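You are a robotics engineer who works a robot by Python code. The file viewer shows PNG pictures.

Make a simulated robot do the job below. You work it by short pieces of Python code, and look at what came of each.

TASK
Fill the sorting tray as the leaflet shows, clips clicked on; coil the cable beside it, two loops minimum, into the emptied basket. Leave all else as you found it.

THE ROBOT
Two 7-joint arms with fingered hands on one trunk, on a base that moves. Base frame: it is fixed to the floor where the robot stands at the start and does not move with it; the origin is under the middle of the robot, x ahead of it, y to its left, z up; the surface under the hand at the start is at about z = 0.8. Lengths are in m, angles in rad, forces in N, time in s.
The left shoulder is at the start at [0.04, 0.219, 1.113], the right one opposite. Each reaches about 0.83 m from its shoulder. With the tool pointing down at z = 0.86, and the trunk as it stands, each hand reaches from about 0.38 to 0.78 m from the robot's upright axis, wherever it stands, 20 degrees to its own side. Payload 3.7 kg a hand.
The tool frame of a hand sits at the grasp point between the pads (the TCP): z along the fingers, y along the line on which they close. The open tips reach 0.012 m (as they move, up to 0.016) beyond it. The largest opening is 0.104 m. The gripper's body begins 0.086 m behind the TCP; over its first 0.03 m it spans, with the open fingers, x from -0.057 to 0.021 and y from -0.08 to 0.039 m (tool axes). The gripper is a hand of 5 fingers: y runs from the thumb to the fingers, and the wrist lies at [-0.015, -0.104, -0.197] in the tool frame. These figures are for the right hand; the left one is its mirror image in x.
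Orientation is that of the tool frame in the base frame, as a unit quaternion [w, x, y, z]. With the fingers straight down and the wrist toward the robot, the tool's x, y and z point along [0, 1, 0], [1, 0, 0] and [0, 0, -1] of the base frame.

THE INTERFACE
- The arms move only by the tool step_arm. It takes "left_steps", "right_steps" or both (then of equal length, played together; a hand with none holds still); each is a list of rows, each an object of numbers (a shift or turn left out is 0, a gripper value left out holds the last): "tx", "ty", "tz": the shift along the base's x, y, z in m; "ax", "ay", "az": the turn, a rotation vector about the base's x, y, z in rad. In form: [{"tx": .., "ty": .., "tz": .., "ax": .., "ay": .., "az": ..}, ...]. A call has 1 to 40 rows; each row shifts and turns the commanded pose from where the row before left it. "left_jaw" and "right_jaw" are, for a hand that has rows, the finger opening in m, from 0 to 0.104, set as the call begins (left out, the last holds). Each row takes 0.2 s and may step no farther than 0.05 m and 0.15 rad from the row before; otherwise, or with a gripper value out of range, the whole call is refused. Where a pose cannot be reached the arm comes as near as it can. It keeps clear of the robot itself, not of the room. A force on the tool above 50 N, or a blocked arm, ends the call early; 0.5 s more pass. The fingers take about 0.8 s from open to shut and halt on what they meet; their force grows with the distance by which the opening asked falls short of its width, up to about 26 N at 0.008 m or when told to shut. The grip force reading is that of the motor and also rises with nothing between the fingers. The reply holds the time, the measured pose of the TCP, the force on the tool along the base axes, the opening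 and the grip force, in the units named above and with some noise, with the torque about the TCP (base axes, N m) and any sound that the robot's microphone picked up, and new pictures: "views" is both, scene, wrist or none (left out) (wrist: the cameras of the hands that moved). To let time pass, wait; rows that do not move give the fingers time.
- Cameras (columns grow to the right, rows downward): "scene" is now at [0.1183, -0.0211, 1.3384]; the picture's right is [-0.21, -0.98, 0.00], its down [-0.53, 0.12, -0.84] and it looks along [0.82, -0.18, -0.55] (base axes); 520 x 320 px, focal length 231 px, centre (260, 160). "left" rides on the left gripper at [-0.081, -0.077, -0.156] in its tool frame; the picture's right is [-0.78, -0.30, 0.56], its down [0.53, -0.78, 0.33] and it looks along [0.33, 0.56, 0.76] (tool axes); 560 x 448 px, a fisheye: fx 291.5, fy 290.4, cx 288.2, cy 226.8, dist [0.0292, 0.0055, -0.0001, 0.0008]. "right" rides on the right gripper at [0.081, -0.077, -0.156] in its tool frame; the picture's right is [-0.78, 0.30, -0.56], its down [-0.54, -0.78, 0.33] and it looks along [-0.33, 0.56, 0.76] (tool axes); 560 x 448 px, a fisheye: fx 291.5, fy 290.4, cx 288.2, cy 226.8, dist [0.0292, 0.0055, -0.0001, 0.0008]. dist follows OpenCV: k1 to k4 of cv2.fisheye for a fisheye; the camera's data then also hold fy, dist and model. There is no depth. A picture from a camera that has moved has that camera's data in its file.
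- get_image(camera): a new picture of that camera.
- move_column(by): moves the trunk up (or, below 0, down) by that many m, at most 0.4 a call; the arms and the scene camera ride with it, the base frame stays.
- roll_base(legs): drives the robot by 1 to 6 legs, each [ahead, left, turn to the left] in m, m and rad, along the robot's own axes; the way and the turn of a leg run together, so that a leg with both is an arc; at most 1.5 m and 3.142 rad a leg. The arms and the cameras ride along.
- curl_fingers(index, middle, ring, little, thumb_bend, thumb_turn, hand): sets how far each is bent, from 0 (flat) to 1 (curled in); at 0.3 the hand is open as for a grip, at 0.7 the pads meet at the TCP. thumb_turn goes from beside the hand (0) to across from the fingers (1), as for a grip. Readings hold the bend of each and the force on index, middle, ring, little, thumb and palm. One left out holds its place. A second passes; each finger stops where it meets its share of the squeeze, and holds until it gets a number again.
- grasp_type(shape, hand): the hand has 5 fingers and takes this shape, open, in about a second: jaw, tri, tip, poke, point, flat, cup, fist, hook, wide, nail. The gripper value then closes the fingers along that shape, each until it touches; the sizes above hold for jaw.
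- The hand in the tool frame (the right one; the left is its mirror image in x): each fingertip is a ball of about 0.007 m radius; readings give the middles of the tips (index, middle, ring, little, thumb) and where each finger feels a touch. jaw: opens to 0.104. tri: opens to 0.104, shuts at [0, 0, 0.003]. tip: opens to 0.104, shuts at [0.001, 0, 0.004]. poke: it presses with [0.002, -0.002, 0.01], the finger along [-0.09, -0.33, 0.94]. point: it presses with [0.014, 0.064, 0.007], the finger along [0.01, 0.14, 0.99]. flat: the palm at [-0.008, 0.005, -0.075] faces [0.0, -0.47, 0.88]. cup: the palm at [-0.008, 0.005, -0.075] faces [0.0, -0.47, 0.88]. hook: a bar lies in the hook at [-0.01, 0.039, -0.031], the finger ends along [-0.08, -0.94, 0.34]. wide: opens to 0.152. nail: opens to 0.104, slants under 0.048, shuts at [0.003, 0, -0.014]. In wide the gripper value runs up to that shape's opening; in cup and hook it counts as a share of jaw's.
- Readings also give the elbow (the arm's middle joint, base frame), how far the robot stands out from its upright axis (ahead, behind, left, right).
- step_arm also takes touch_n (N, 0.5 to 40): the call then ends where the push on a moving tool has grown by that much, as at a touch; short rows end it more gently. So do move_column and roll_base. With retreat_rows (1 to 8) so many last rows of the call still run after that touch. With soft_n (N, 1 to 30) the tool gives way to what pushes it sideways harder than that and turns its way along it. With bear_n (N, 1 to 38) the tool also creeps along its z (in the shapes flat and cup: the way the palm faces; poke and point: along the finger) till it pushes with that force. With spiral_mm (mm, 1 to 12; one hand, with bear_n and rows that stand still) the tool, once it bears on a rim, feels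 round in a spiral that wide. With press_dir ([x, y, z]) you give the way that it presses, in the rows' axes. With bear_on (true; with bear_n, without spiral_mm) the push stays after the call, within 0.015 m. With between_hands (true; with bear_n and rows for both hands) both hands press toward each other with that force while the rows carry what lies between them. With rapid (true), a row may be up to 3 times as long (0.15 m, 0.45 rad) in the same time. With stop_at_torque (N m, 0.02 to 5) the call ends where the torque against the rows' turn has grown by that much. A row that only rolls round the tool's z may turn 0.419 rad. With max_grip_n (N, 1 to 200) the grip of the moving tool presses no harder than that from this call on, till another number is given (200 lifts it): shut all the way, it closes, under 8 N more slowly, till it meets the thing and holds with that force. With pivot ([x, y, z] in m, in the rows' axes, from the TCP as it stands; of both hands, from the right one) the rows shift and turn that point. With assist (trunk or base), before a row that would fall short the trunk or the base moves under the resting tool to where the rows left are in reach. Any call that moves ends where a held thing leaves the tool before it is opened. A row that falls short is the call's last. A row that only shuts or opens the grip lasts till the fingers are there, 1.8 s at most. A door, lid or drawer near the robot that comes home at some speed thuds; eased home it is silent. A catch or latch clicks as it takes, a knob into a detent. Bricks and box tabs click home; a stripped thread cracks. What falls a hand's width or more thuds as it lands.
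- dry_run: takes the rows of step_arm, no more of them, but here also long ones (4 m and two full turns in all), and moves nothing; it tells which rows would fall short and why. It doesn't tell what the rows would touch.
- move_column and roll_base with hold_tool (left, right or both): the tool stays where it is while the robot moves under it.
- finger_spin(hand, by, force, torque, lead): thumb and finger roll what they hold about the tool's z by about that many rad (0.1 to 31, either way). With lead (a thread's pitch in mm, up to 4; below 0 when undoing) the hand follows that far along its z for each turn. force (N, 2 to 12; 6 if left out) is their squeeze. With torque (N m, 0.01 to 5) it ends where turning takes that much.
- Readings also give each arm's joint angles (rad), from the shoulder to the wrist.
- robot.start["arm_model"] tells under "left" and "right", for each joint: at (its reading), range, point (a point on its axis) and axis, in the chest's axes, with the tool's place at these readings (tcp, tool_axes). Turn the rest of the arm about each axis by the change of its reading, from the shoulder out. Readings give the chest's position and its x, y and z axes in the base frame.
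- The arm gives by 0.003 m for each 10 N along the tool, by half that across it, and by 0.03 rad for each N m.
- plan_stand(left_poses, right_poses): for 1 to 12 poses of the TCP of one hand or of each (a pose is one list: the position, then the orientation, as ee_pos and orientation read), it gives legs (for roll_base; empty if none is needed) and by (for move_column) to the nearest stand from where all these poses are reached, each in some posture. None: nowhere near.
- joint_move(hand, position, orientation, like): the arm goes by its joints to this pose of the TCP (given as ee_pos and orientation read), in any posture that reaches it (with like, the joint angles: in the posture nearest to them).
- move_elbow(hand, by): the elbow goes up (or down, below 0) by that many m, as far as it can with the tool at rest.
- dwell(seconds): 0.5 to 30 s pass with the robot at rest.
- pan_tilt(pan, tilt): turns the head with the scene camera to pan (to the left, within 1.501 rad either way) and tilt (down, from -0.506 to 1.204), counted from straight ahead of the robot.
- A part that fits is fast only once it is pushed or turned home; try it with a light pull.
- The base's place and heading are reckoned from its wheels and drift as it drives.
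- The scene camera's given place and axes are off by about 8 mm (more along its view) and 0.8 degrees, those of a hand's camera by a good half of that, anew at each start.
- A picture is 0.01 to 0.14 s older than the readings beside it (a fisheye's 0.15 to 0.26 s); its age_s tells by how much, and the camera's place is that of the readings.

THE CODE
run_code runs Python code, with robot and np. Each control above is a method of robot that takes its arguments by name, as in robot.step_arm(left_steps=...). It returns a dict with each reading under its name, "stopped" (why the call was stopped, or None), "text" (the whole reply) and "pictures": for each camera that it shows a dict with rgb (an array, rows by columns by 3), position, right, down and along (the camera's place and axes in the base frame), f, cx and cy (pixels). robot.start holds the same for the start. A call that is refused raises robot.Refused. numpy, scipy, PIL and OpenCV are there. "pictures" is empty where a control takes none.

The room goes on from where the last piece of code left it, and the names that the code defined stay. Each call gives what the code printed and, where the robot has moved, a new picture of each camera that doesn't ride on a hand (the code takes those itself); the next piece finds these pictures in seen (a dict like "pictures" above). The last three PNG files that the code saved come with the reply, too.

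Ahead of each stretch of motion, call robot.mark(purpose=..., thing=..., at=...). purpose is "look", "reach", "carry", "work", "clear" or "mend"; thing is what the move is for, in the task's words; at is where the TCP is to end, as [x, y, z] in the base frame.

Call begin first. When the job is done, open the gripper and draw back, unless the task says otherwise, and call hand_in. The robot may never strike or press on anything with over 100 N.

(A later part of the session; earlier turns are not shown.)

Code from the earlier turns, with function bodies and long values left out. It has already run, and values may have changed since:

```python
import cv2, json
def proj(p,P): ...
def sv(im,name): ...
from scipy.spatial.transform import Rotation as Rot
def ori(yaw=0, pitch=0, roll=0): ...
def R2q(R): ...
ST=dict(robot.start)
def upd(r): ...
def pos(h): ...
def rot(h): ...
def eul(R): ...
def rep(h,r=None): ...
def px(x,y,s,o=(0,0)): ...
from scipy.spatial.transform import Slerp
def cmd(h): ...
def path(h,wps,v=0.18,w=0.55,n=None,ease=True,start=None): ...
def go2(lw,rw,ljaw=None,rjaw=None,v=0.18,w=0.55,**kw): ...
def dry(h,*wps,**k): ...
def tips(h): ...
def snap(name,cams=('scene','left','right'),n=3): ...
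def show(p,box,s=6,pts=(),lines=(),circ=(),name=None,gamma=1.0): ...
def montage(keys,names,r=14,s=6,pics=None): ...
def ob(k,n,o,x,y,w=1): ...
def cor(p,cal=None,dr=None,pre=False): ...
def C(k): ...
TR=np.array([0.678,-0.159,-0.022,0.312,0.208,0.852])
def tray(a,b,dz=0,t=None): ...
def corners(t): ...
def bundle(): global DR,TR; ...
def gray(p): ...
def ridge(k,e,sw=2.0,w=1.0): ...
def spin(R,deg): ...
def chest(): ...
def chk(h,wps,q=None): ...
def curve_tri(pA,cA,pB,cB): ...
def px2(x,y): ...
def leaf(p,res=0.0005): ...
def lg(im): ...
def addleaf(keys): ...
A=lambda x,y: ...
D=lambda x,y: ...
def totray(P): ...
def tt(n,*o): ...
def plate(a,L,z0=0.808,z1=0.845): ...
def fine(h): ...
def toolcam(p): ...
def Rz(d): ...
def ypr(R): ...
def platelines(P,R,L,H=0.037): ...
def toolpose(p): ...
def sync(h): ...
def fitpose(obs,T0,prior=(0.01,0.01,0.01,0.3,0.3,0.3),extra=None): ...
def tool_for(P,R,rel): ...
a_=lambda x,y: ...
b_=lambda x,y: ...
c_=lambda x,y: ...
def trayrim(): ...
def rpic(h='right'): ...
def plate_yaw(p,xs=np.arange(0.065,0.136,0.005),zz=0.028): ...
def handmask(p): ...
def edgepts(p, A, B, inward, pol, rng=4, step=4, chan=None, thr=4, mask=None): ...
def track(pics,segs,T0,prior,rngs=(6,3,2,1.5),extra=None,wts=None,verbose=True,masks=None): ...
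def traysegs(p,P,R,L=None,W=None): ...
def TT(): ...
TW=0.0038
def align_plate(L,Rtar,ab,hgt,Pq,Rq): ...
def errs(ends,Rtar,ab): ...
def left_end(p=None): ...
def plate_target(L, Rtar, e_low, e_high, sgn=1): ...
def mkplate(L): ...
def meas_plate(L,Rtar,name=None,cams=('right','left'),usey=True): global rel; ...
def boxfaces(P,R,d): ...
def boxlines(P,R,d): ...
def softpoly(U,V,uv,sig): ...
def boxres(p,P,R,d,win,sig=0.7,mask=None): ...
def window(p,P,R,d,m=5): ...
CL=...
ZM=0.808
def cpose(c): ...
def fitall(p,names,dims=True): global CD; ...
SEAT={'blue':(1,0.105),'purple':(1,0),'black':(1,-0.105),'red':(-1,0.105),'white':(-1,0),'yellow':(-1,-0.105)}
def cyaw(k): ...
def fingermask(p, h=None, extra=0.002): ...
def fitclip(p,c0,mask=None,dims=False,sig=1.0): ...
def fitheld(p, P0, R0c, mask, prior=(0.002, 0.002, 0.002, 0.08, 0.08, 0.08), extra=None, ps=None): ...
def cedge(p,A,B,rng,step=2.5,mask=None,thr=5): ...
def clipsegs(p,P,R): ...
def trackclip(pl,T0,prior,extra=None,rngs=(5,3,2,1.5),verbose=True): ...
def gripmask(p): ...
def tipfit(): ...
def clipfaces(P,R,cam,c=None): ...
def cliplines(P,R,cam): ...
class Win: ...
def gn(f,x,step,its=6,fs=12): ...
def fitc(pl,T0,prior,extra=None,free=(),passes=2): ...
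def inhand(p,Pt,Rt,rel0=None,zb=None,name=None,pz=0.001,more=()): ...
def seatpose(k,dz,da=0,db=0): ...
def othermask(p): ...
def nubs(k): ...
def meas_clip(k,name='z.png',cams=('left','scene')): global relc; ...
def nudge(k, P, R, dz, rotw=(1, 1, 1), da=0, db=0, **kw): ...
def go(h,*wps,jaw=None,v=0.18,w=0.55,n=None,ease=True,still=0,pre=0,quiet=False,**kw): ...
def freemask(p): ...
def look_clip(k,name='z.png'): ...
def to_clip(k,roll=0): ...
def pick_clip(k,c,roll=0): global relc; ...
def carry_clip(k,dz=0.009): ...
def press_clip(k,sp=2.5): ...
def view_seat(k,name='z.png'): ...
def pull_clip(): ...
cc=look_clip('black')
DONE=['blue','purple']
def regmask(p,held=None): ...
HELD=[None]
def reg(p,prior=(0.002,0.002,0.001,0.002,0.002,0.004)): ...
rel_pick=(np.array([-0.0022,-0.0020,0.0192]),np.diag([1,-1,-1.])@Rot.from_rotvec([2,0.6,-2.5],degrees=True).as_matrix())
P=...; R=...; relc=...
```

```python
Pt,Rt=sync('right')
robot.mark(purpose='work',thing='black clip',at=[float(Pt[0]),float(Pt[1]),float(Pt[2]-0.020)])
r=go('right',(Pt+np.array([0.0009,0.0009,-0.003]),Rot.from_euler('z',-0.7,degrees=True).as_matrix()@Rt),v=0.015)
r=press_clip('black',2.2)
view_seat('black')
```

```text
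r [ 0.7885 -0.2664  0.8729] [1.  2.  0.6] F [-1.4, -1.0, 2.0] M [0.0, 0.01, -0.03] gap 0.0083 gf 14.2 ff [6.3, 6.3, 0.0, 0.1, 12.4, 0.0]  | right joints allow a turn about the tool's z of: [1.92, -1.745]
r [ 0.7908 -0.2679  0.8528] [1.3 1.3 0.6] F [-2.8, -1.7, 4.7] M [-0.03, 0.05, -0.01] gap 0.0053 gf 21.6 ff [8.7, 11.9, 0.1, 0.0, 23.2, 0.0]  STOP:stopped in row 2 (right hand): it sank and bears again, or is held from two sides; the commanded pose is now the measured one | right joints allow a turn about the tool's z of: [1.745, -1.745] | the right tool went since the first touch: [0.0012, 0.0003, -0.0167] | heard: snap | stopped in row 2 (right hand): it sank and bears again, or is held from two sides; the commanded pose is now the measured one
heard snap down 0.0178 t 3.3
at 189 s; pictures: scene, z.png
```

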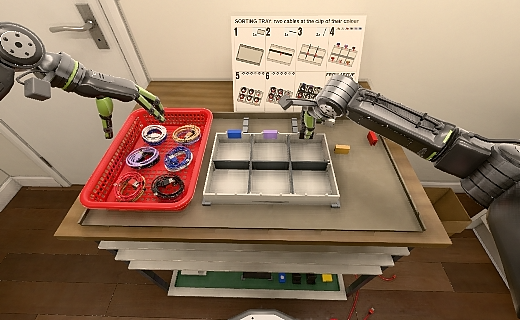

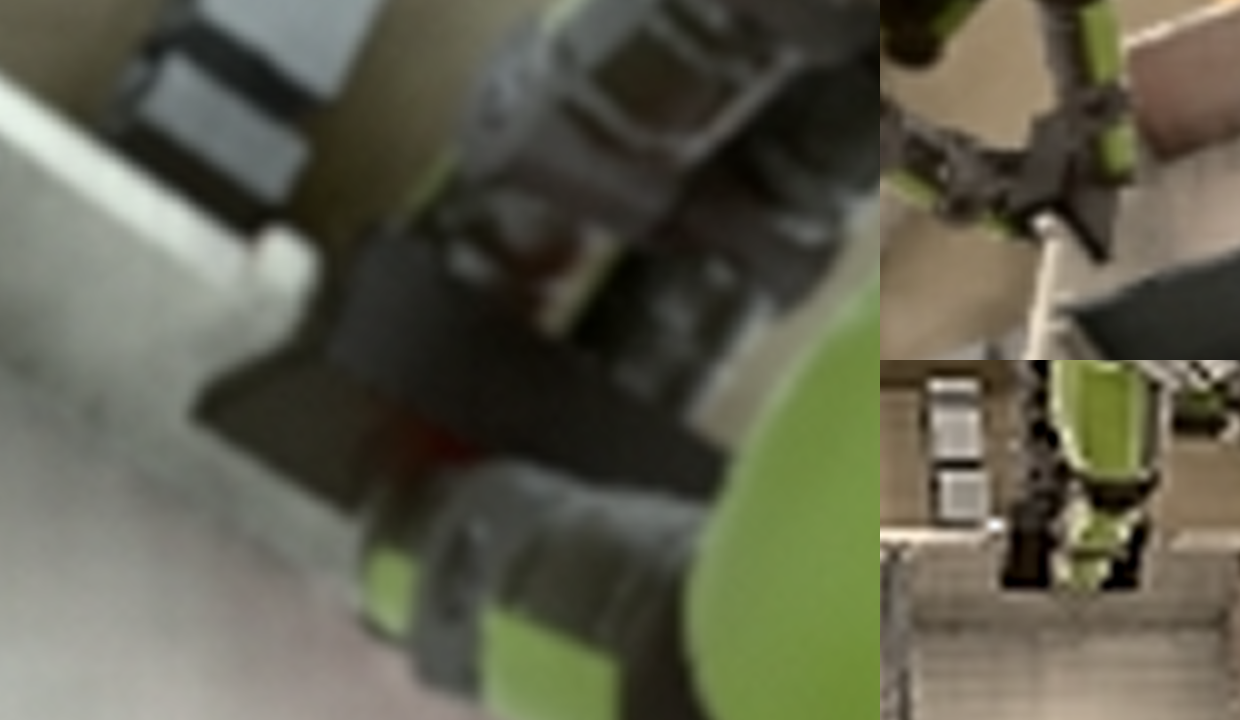

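```python
def pull_clip():
    Pt,Rt=sync('right')
    r=go('right',(Pt+np.array([0,0,0.0035]),Rt),v=0.009,still=2,quiet=True)
    d=sync('right')[0]-Pt;Fz=(r.get('right_mean force') or r['right_force'])[2];print('pull',np.round(d,4),r.get('heard'),Fz);return Fz<-0.8 and not r.get('heard')
if pull_clip():
    DONE.append('black');HELD[0]=None
    to_clip('yellow');cc=look_clip('yellow')
```

```text
pull [-0.0003  0.0014 -0.0009] None -1.51
r [ 0.7527 -0.3749  0.8596] [-8.8  0.4  0.3] F [-0.2, -0.3, 0.6] M [-0.01, -0.01, 0.0] gap 0.0309 gf 0.1 ff [0.1, 0.0, 0.0, 0.0, 0.0, 0.0]  | right joints allow a turn about the tool's z of: [2.269, -2.269]
yellow scene [ 0.7513 -0.3711 81.4228] hand [ 0.7502 -0.3727 82.8822] rms 4.6 in tool [ 0.0025 -0.0025  0.0518]
at 194 s; pictures: scene, z.png
```

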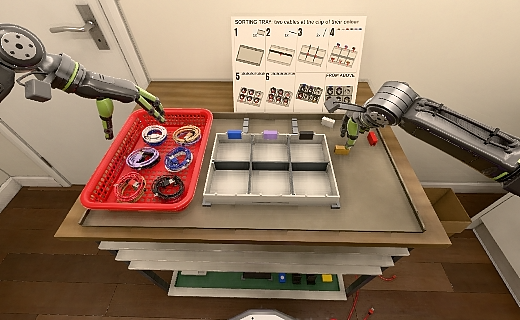

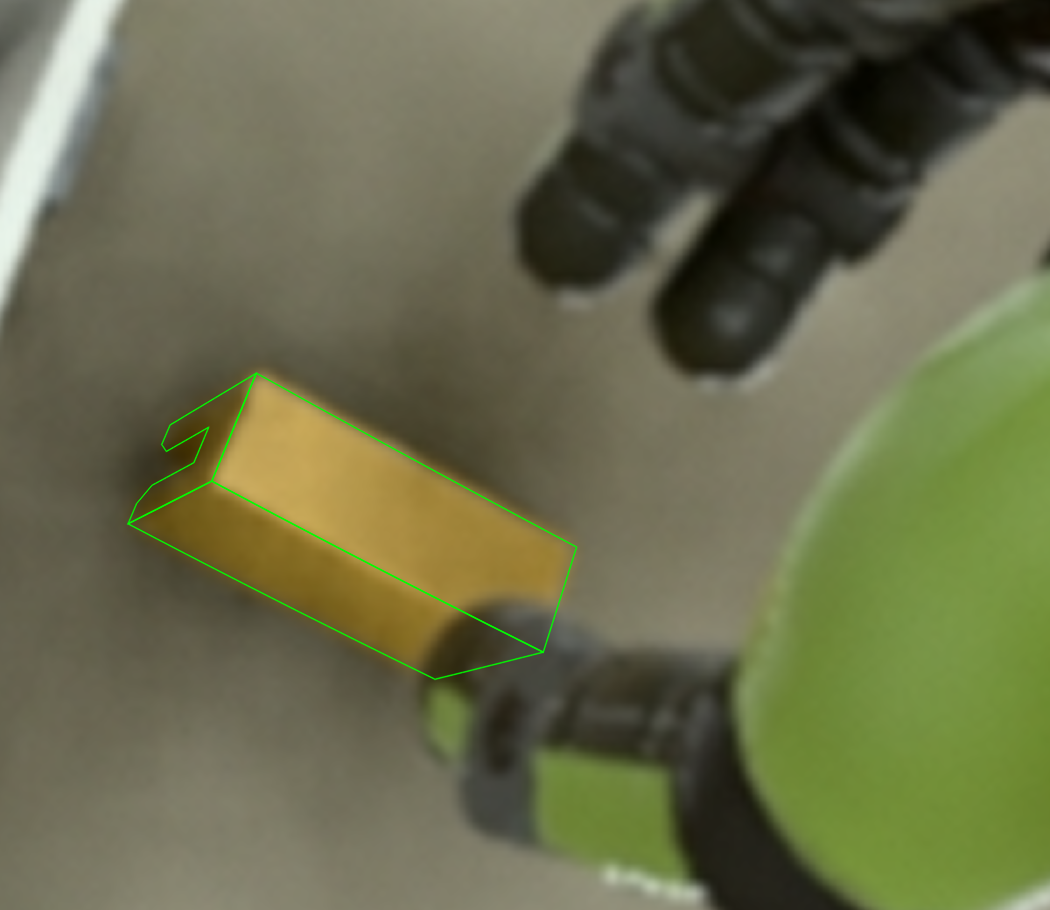

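```python
pick_clip('yellow',cc)
if 0.005<ST['right_finger_gap']<0.014:
    HELD[0]='yellow';carry_clip('yellow',0.008)
    P,R,dP,dR=meas_clip('yellow')
p=reg(cor(rpic('left')));u,v=proj(p,tray(0.1056,-0.03)).astype(int);show(p,(u-60,max(0,v-60),u+60,v+70),7,name='z2.png');
```

```text
r [ 0.7533 -0.3683  0.8285] [-7.   0.1 -0.1] F [0.6, 1.0, 0.2] M [-0.01, 0.01, -0.01] gap 0.008 gf 14.0 ff [6.2, 7.0, 0.0, 0.0, 13.0, 0.0]  | right joints allow a turn about the tool's z of: [2.269, -2.094]
rel [-0.0047 -0.0017  0.0191] [ 1.7  0.1 -4.4] tips yaw -0.3 mid [-0.0005 -0.0033  0.0034] rms 5.6
r [ 0.5767 -0.2553  0.8775] [2.8 1.8 0.1] F [1.2, -0.1, -0.9] M [-0.04, 0.0, -0.02] gap 0.0079 gf 13.8 ff [5.8, 7.9, 0.0, 0.1, 13.7, 0.0]  | right joints allow a turn about the tool's z of: [1.396, -4.363]
rel [-0.005  -0.0019  0.0185] [ 0.9  1.5 -3.4] tips yaw -1.4 mid [-0.0005 -0.0032  0.0032] rms 22.6
reg [[-0.0053, -0.0021, 0.0058], [-0.0006, 0.0004, 0.0004], [0.0012, 0.0009, -0.0009]] 
clip bottom from seat (a,b,z) mm [4.3 2.2 2.8] rot(a,b,z) [-1.4 -0.8  1.1]
at 199 s; pictures: scene, z0.png, z.png, z2.png
```

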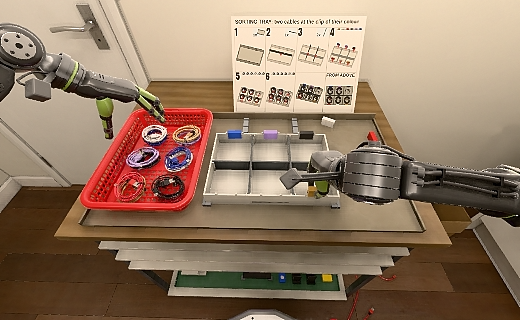

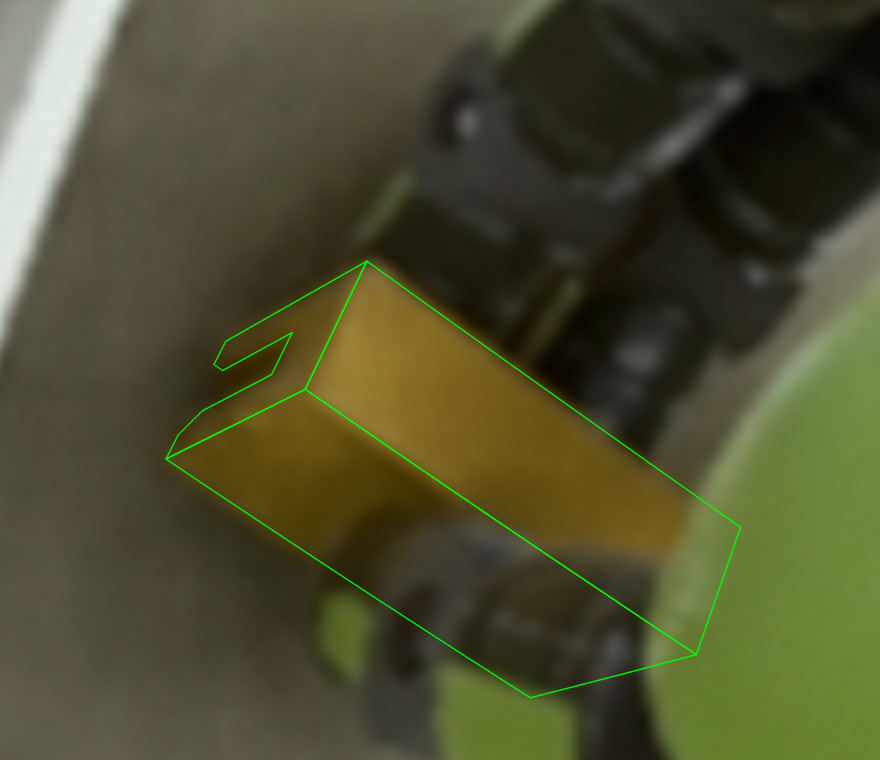

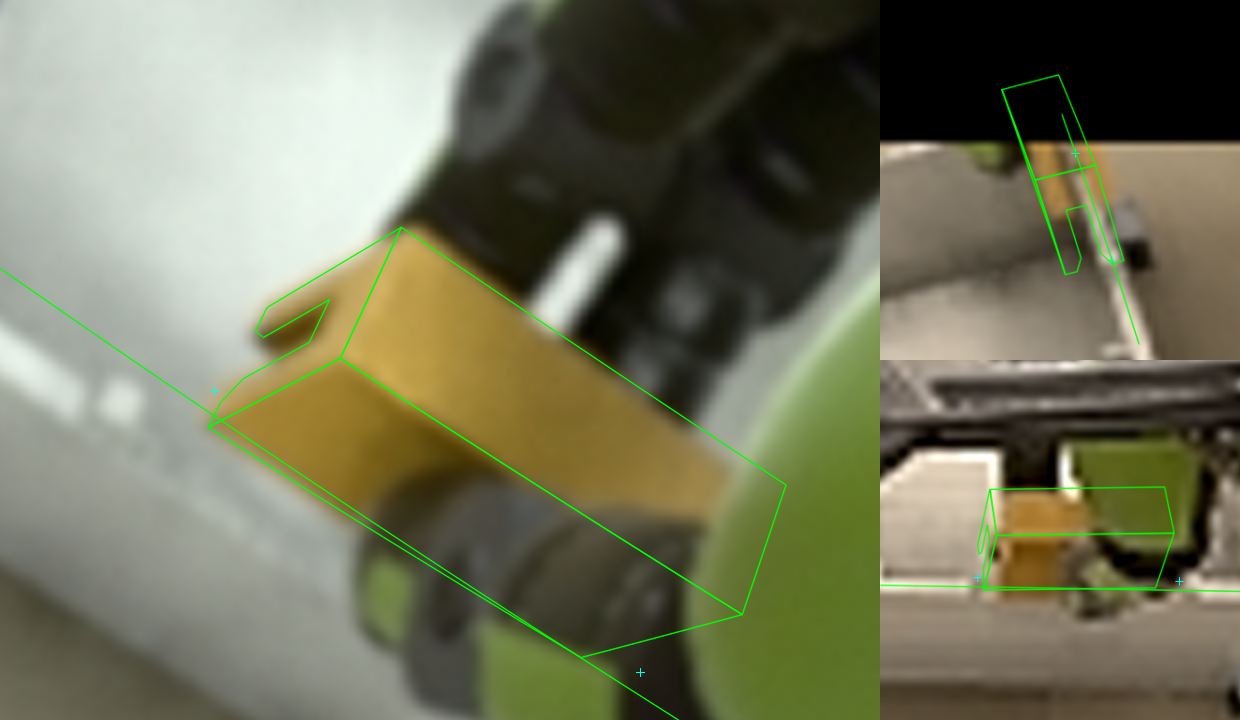

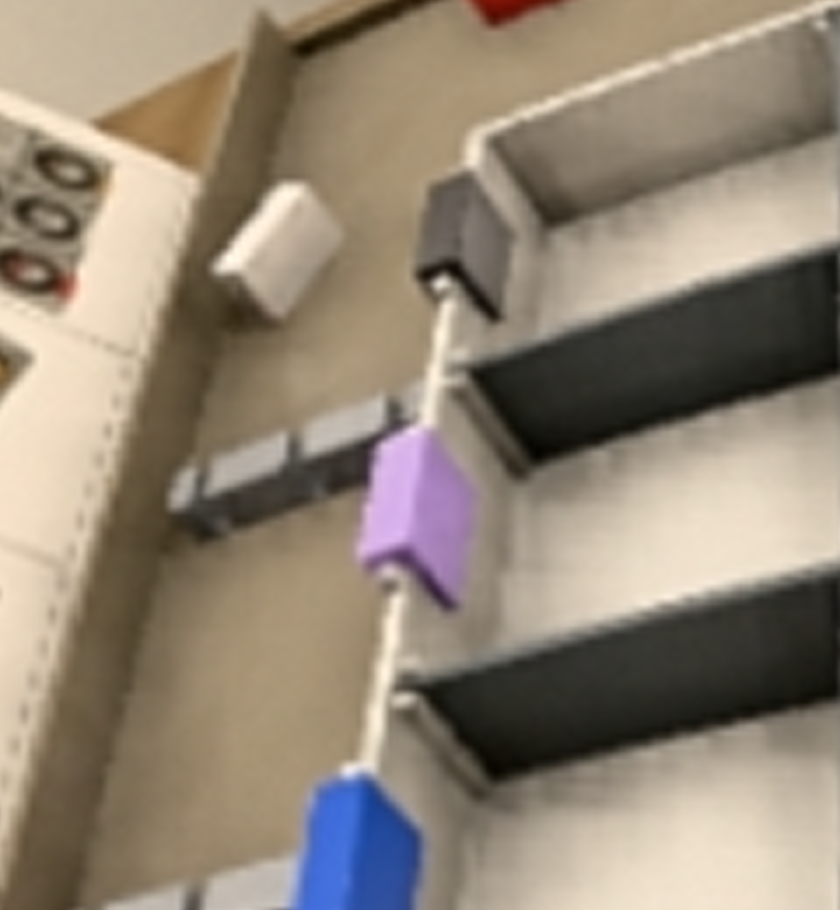

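```python
snap('d0',cams=('right',),n=4);p=C('d0r')
NUB=[tray(sa*TR[4]/2,b+e*0.0235,0.004) for sa in(1,-1) for b in(-0.105,0,0.105) for e in(1,-1)]
show(p,(0,0,560,448),2.6,lines=[trayrim()] if np.ndim(trayrim())==2 else trayrim(),pts=NUB,name='z.png');
```

```text
at 199 s; pictures: z.png
```

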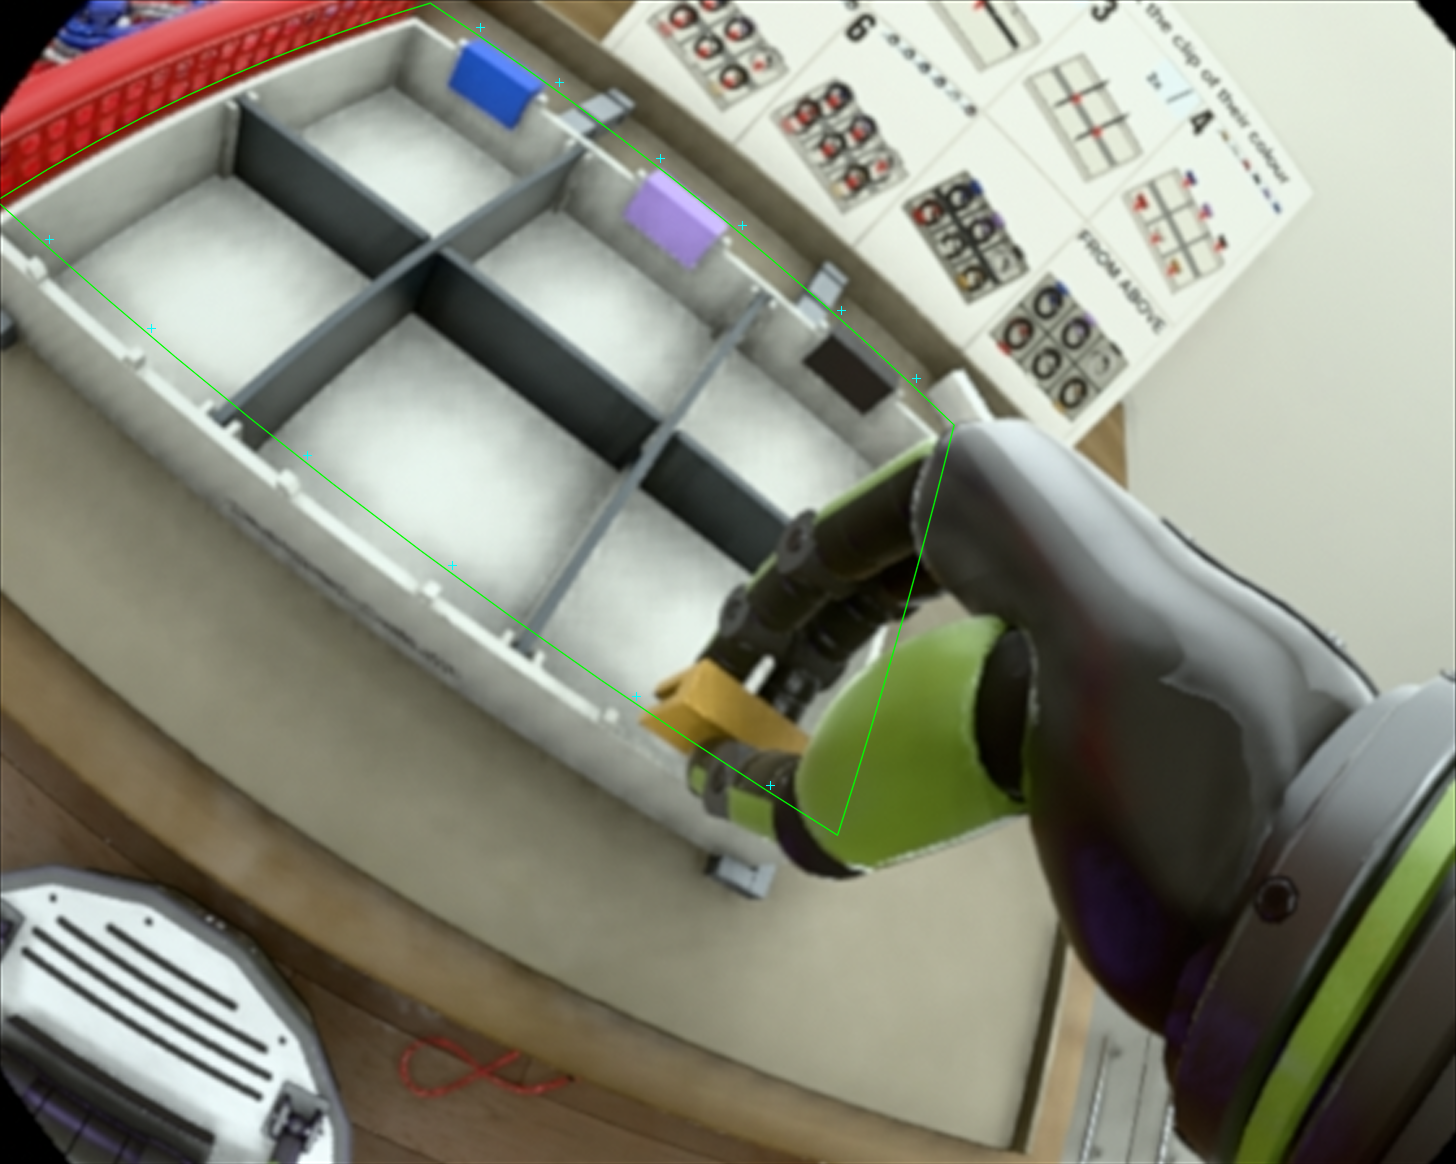

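```python
print(rpic().get('age_s'))
r=upd(robot.dwell(seconds=0.5));rep('right',r)
relc=(np.array([-0.0047,-0.0018,0.019]),relc[1])
P,R,dP,dR=meas_clip('yellow')
```

```text
0.241
r [ 0.5771 -0.2552  0.8775] [2.8 1.6 0.1] F [-0.8, -0.4, 0.6] M [0.0, -0.03, 0.0] gap 0.0079 gf 14.1 ff [5.8, 7.9, 0.0, 0.0, 13.6, 0.1] 
rel [-0.0046 -0.0022  0.0179] [ 1.3  0.1 -2. ] tips yaw -1.4 mid [-0.0005 -0.0032  0.0032] rms 21.4
reg [[0.0015, -0.0, 0.0002], [-0.0009, 0.0006, 0.0003], [0.0008, 0.0006, -0.0002]] 
clip bottom from seat (a,b,z) mm [-1.4  1.5  9.6] rot(a,b,z) [ 0.1 -0.3  2.4]
at 200 s; pictures: scene, z.png
```

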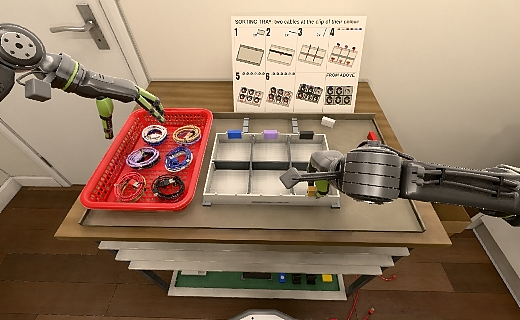

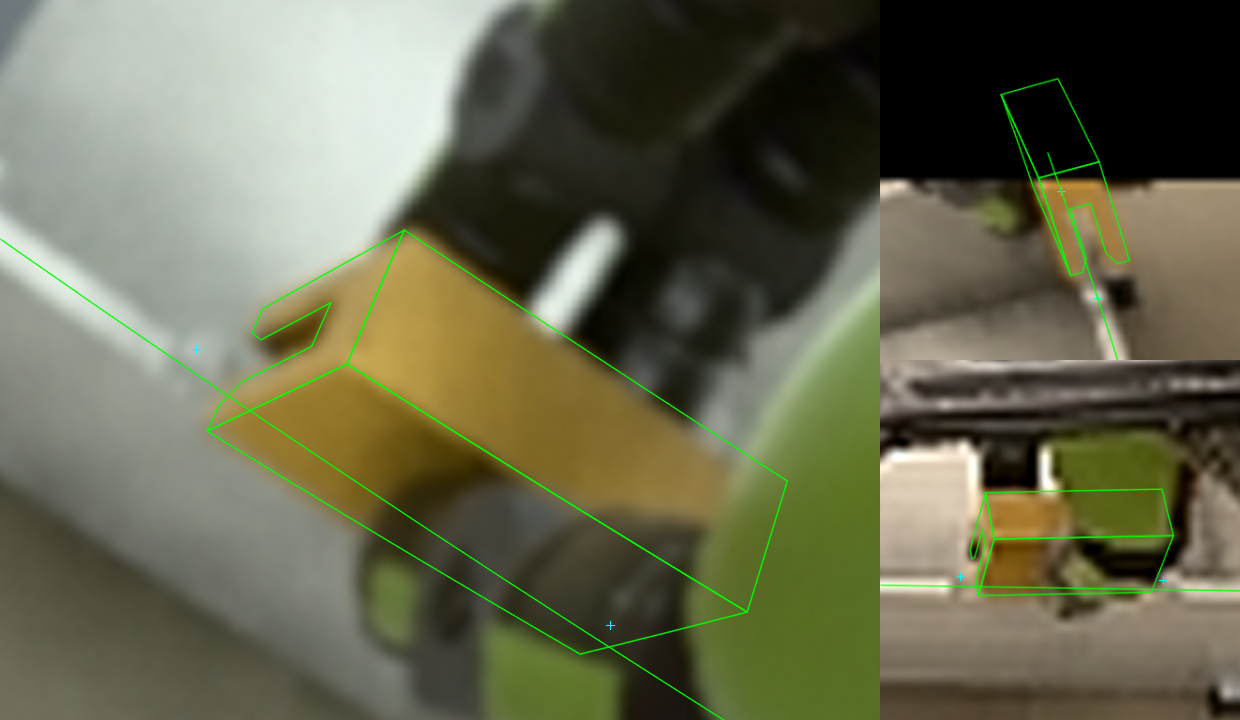

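```python
relc=(np.array([-0.0047,-0.0018,0.019]),np.diag([1,-1,-1.])@Rot.from_rotvec([1.7,0.1,-4],degrees=True).as_matrix())
P,R,dP,dR=meas_clip('yellow',cams=('left',))
pl=reg(cor(rpic('left')));u,v=proj(pl,P+R[:,0]*0.02).astype(int)
edges=[[tray(-TR[4]/2+o,-0.105+b,0) for b in(-0.05,0.08)] for o in(-TW/2,TW/2)]
a=show(pl,(u-16,v-14,u+16,v+22),20);b=show(pl,(u-16,v-14,u+16,v+22),20,lines=edges+cliplines(P,R,pl['position']))
sv(np.hstack([a,b]),'z2.png')
```

```text
rel [-0.0048 -0.0017  0.0193] [ 1.8 -0.4 -1.5] tips yaw -1.4 mid [-0.0005 -0.0032  0.0032] rms 16.9
reg [[0.0015, -0.0, 0.0002], [-0.0009, 0.0006, 0.0003]] 
clip bottom from seat (a,b,z) mm [-0.9  1.3  8.3] rot(a,b,z) [0.6 0.2 2.9]
at 200 s; pictures: z.png, z2.png
```

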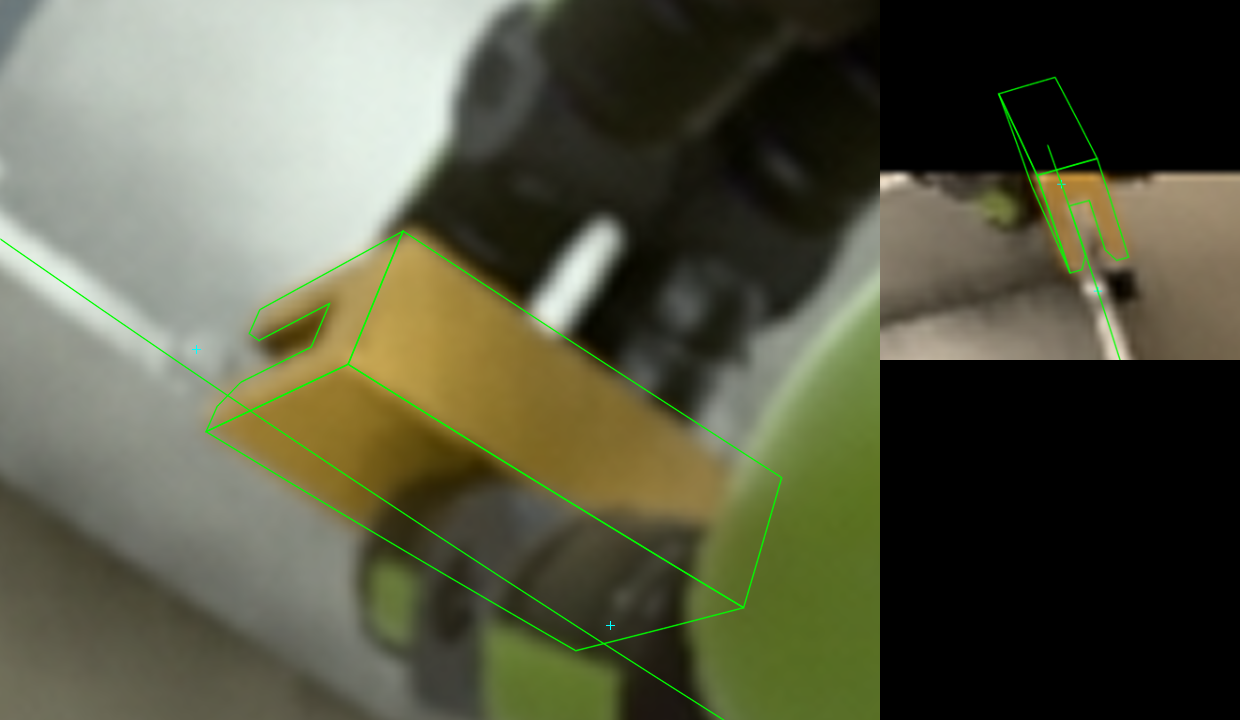

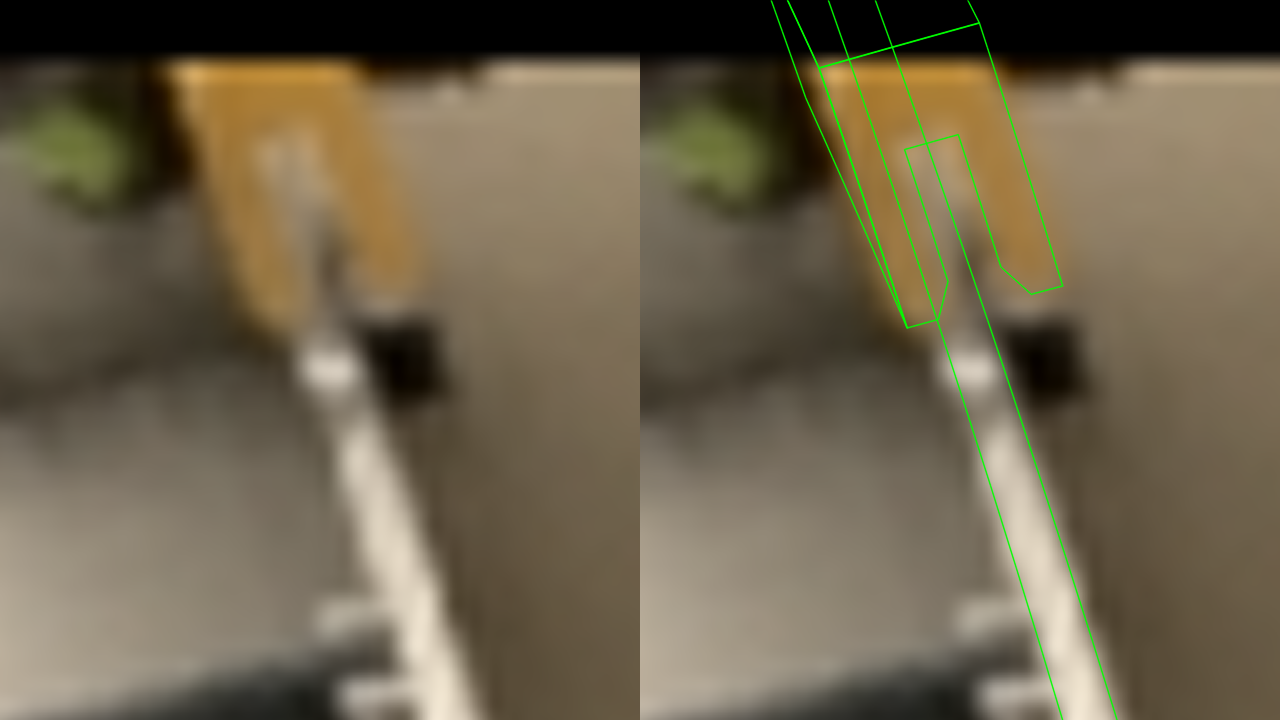

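```python
nudge('yellow',P,R,0.003,rotw=(0.5,0.5,0.7),still=2)
def endview(k,P,R,name='z2.png'):
    pl=reg(cor(rpic('left')));u,v=proj(pl,P+R[:,0]*0.02).astype(int);s=SEAT[k]
    edges=[[tray(s[0]*TR[4]/2+o,s[1]+b,0) for b in(-0.05,0.05)] for o in(-TW/2,TW/2)]
    a=show(pl,(u-18,v-22,u+18,v+18),17);b=show(pl,(u-18,v-22,u+18,v+18),17,lines=edges+cliplines(P,R,pl['position']))
    sv(np.hstack([a,b]),name)
P,R,dP,dR=meas_clip('yellow',cams=('left',));endview('yellow',P,R)
```

```text
r [ 0.5776 -0.2583  0.8732] [ 0.8  1.5 -0. ] F [-0.3, -0.4, 0.1] M [-0.03, 0.0, 0.0] gap 0.0079 gf 13.8 ff [5.8, 7.9, 0.1, 0.0, 13.7, 0.0]  | right joints allow a turn about the tool's z of: [1.396, -4.363]
rel [-0.0045 -0.0015  0.0185] [ 0.5 -0.9 -1.3] tips yaw -1.4 mid [-0.0005 -0.0032  0.0032] rms 16.9
reg [[0.0007, -0.0002, -0.0014], [-0.0009, 0.0007, 0.0004]] 
clip bottom from seat (a,b,z) mm [-0.7 -0.9  4. ] rot(a,b,z) [ 0.9 -1.   1.2]
at 201 s; pictures: scene, z.png, z2.png
```

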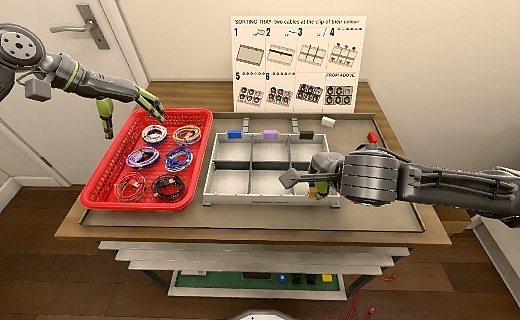

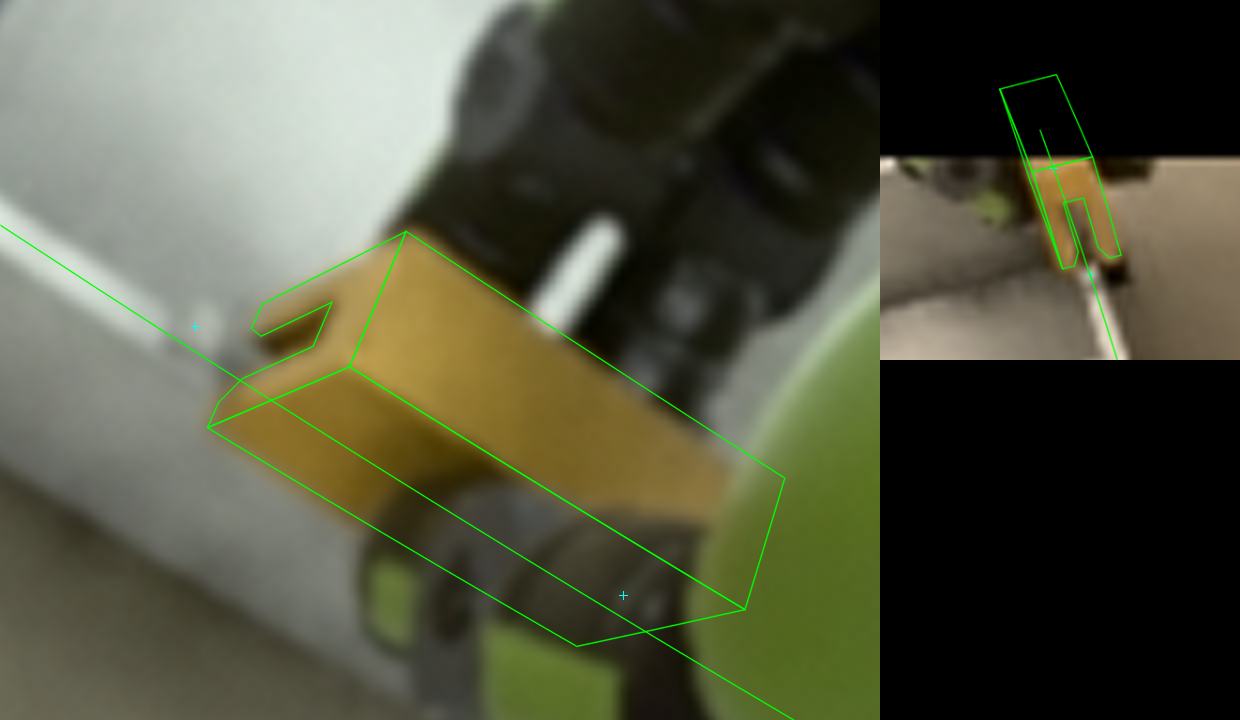

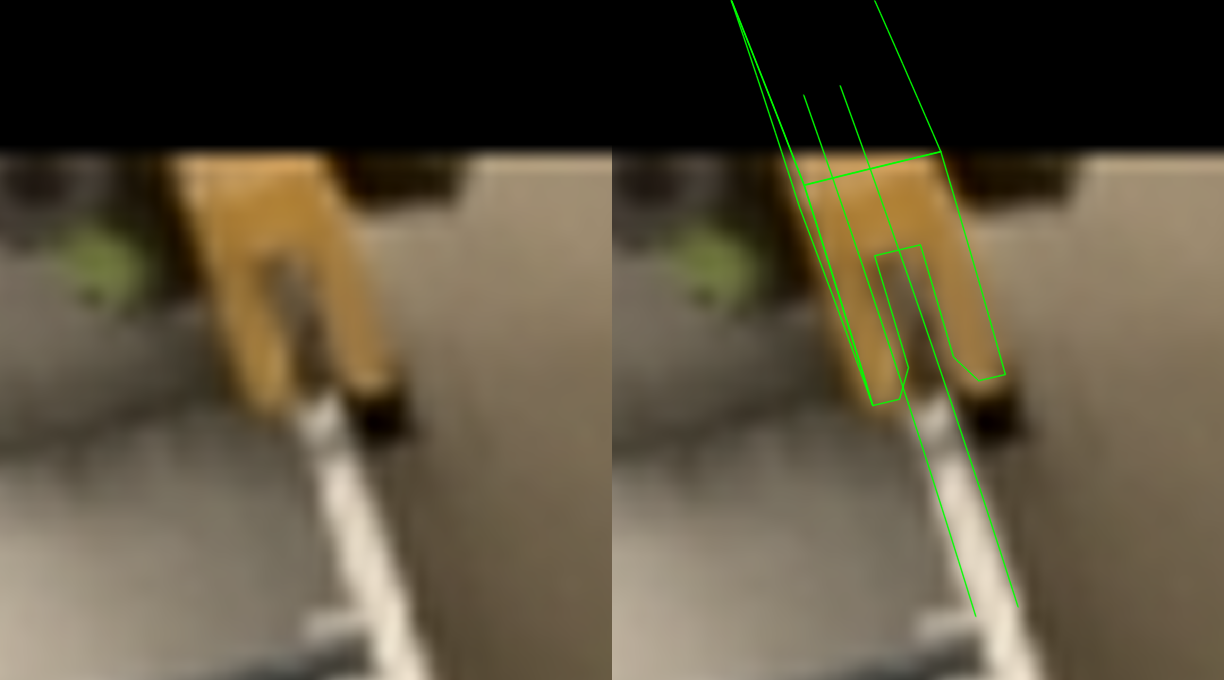

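```python
Pt,Rt=sync('right')
robot.mark(purpose='work',thing='yellow clip',at=[float(Pt[0]),float(Pt[1]),float(Pt[2]-0.020)])
r=go('right',(Pt+np.array([0.0,0.0007,-0.003]),Rt),v=0.015)
r=press_clip('yellow',2.2)
view_seat('yellow')
```

```text
r [ 0.5786 -0.257   0.8682] [0.8 1.7 0.1] F [-0.2, 0.2, 1.4] M [-0.01, -0.04, 0.02] gap 0.008 gf 14.1 ff [5.8, 8.2, 0.0, 0.0, 14.2, 0.1]  | right joints allow a turn about the tool's z of: [1.396, -4.363]
r [ 0.58   -0.2591  0.8515] [-0.6  1.1 -0.2] F [-3.4, -0.8, 4.2] M [-0.05, 0.07, 0.01] gap 0.0062 gf 22.1 ff [7.6, 12.5, 0.0, 0.1, 23.6, 0.0]  STOP:stopped in row 2 (right hand): it sank and bears again, or is held from two sides; the commanded pose is now the measured one | right joints allow a turn about the tool's z of: [1.396, -4.363] | the right tool went since the first touch: [0.0011, -0.0019, -0.0161] | heard: snap | stopped in row 2 (right hand): it sank and bears again, or is held from two sides; the commanded pose is now the measured one
heard snap down 0.0188 t 4.0
at 205 s; pictures: scene, z.png
```

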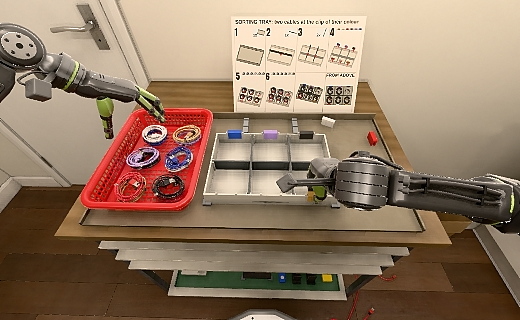

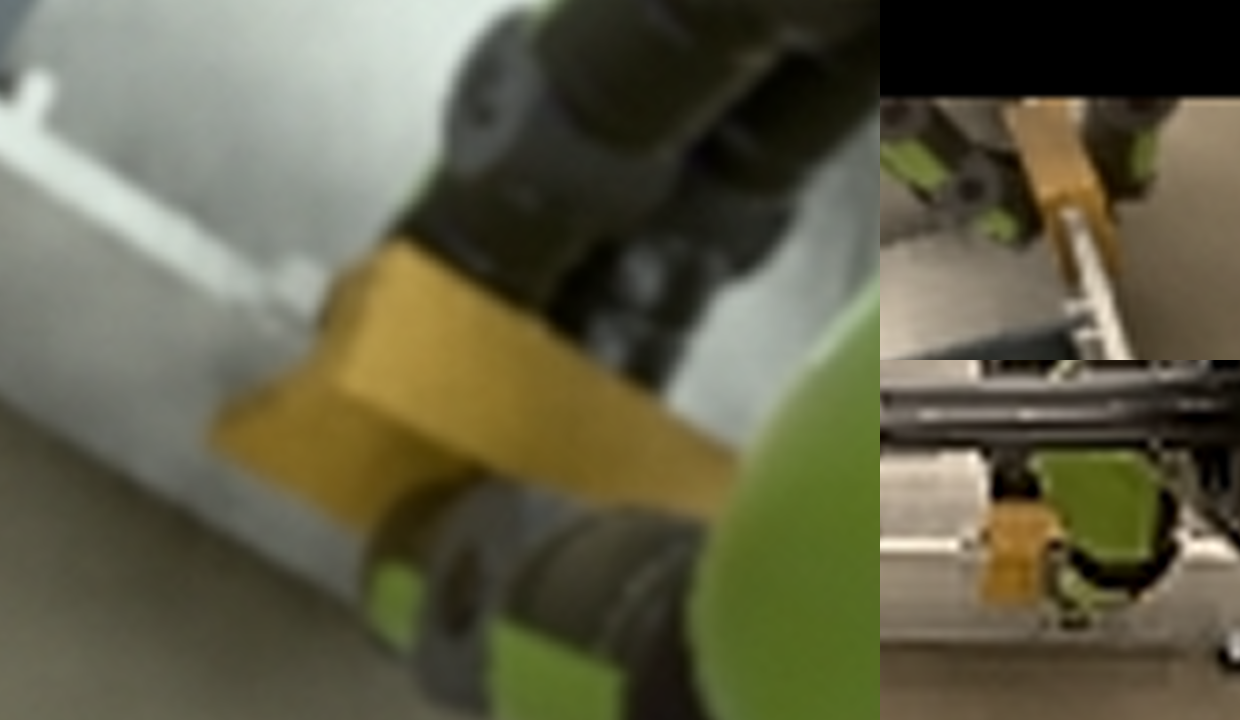

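```python
ps=reg(cor(rpic('scene')));pl=reg(cor(rpic('left')));pr=reg(cor(rpic('right')))
def rimlines(a,z): return [[np.r_[tray(a,b)[:2],zz] for b in(-0.33,-0.05)] for zz in(ZM,z)]
Pw,Rw=cpose(CL['white'])
ims=[]
for q in(ps,pl):
    u,v=proj(q,Pw).astype(int);ims.append(show(q,(u-35,v-35,u+35,v+35),10,lines=rimlines(0.223,0.835)+cliplines(Pw,Rw,q['position'])[3:]))
sv(np.hstack(ims),'z.png')
P_,R_,e=fitc([(ps,None),(pl,None)],(Pw,Rw),(0.004,0.004,0.0001,0.002,0.002,0.1));print(P_,ypr(R_),e,totray(P_))
```

```text
[ 0.87674228 -0.35593294  0.80806525] [ 5.876e+01 -0.000e+00  1.000e-02] 12.662549333028675 [ 0.1978 -0.1904 -0.0421]
at 205 s; pictures: z.png
```

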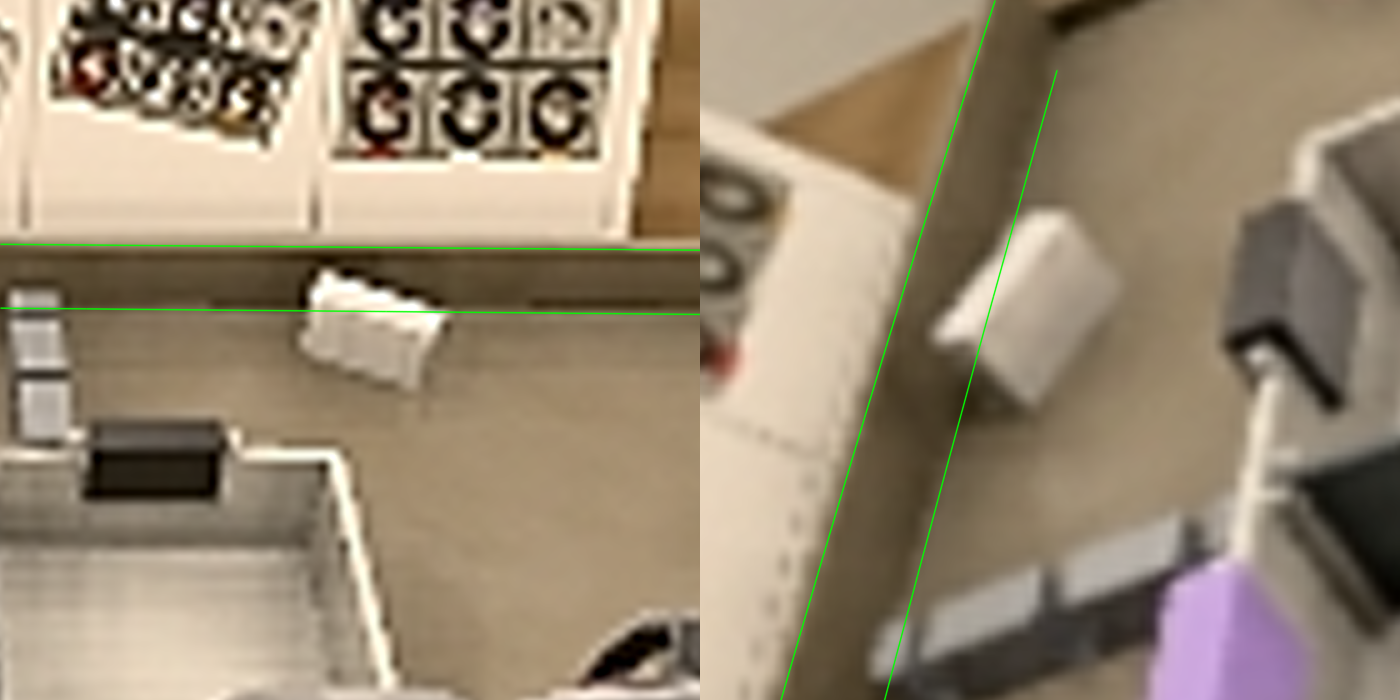

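```python
CL['white']=[0.877,-0.3558,59.5]
def to_clip(k,pitch=0,roll=0,off=0,jaw=0.03):
    c=CL[k];Rk=ori(cyaw(k),pitch,roll);P,R=sync('right');Ph=np.array([c[0],c[1],0.858])+ori(cyaw(k))[:,0]*off
    robot.mark(purpose='clear',thing='clip',at=[float(P[0]),float(P[1]),0.89])
    go('right',jaw=jaw,still=2,quiet=True)
    robot.mark(purpose='reach',thing=k+' clip',at=[c[0],c[1],0.827])
    d=Ph-P;d[2]=0;d/=np.linalg.norm(d)
    return go('right',(P+np.array([0,0,0.032])+d*0.003,R),(np.r_[(P+0.5*(Ph-P))[:2],0.897],Slerp([0,1],Rot.from_matrix([R,Rk]))(0.5).as_matrix()),(Ph+np.array([0,0,0.027])-d*0.012,Rk),(Ph,Rk),v=0.2,still=2)
if pull_clip():
    DONE.append('yellow');HELD[0]=None
    to_clip('white',10,0,-0.012,0.028);cc=look_clip('white')
    p=cor(rpic());Pw,Rw=cpose(cc)
    show(p,(200,190,370,340),7,lines=rimlines(0.223,0.835)+cliplines(Pw,Rw,p['position']),name='z.png')
```

```text
pull [ 0.0005 -0.0019  0.0003] None -2.71
r [ 0.872  -0.367   0.8615] [-30.5  10.3   0. ] F [-0.3, 0.3, -0.1] M [-0.01, 0.01, 0.0] gap 0.0286 gf 0.1 ff [0.1, 0.1, 0.0, 0.0, 0.0, 0.0]  | right joints allow a turn about the tool's z of: [0.873, -1.745]
white scene [ 0.877  -0.3558 59.5   ] hand [ 0.8749 -0.3558 59.3992] rms 6.2 in tool [ 0.0104 -0.0116  0.0513]
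at 211 s; pictures: scene, z.png
```

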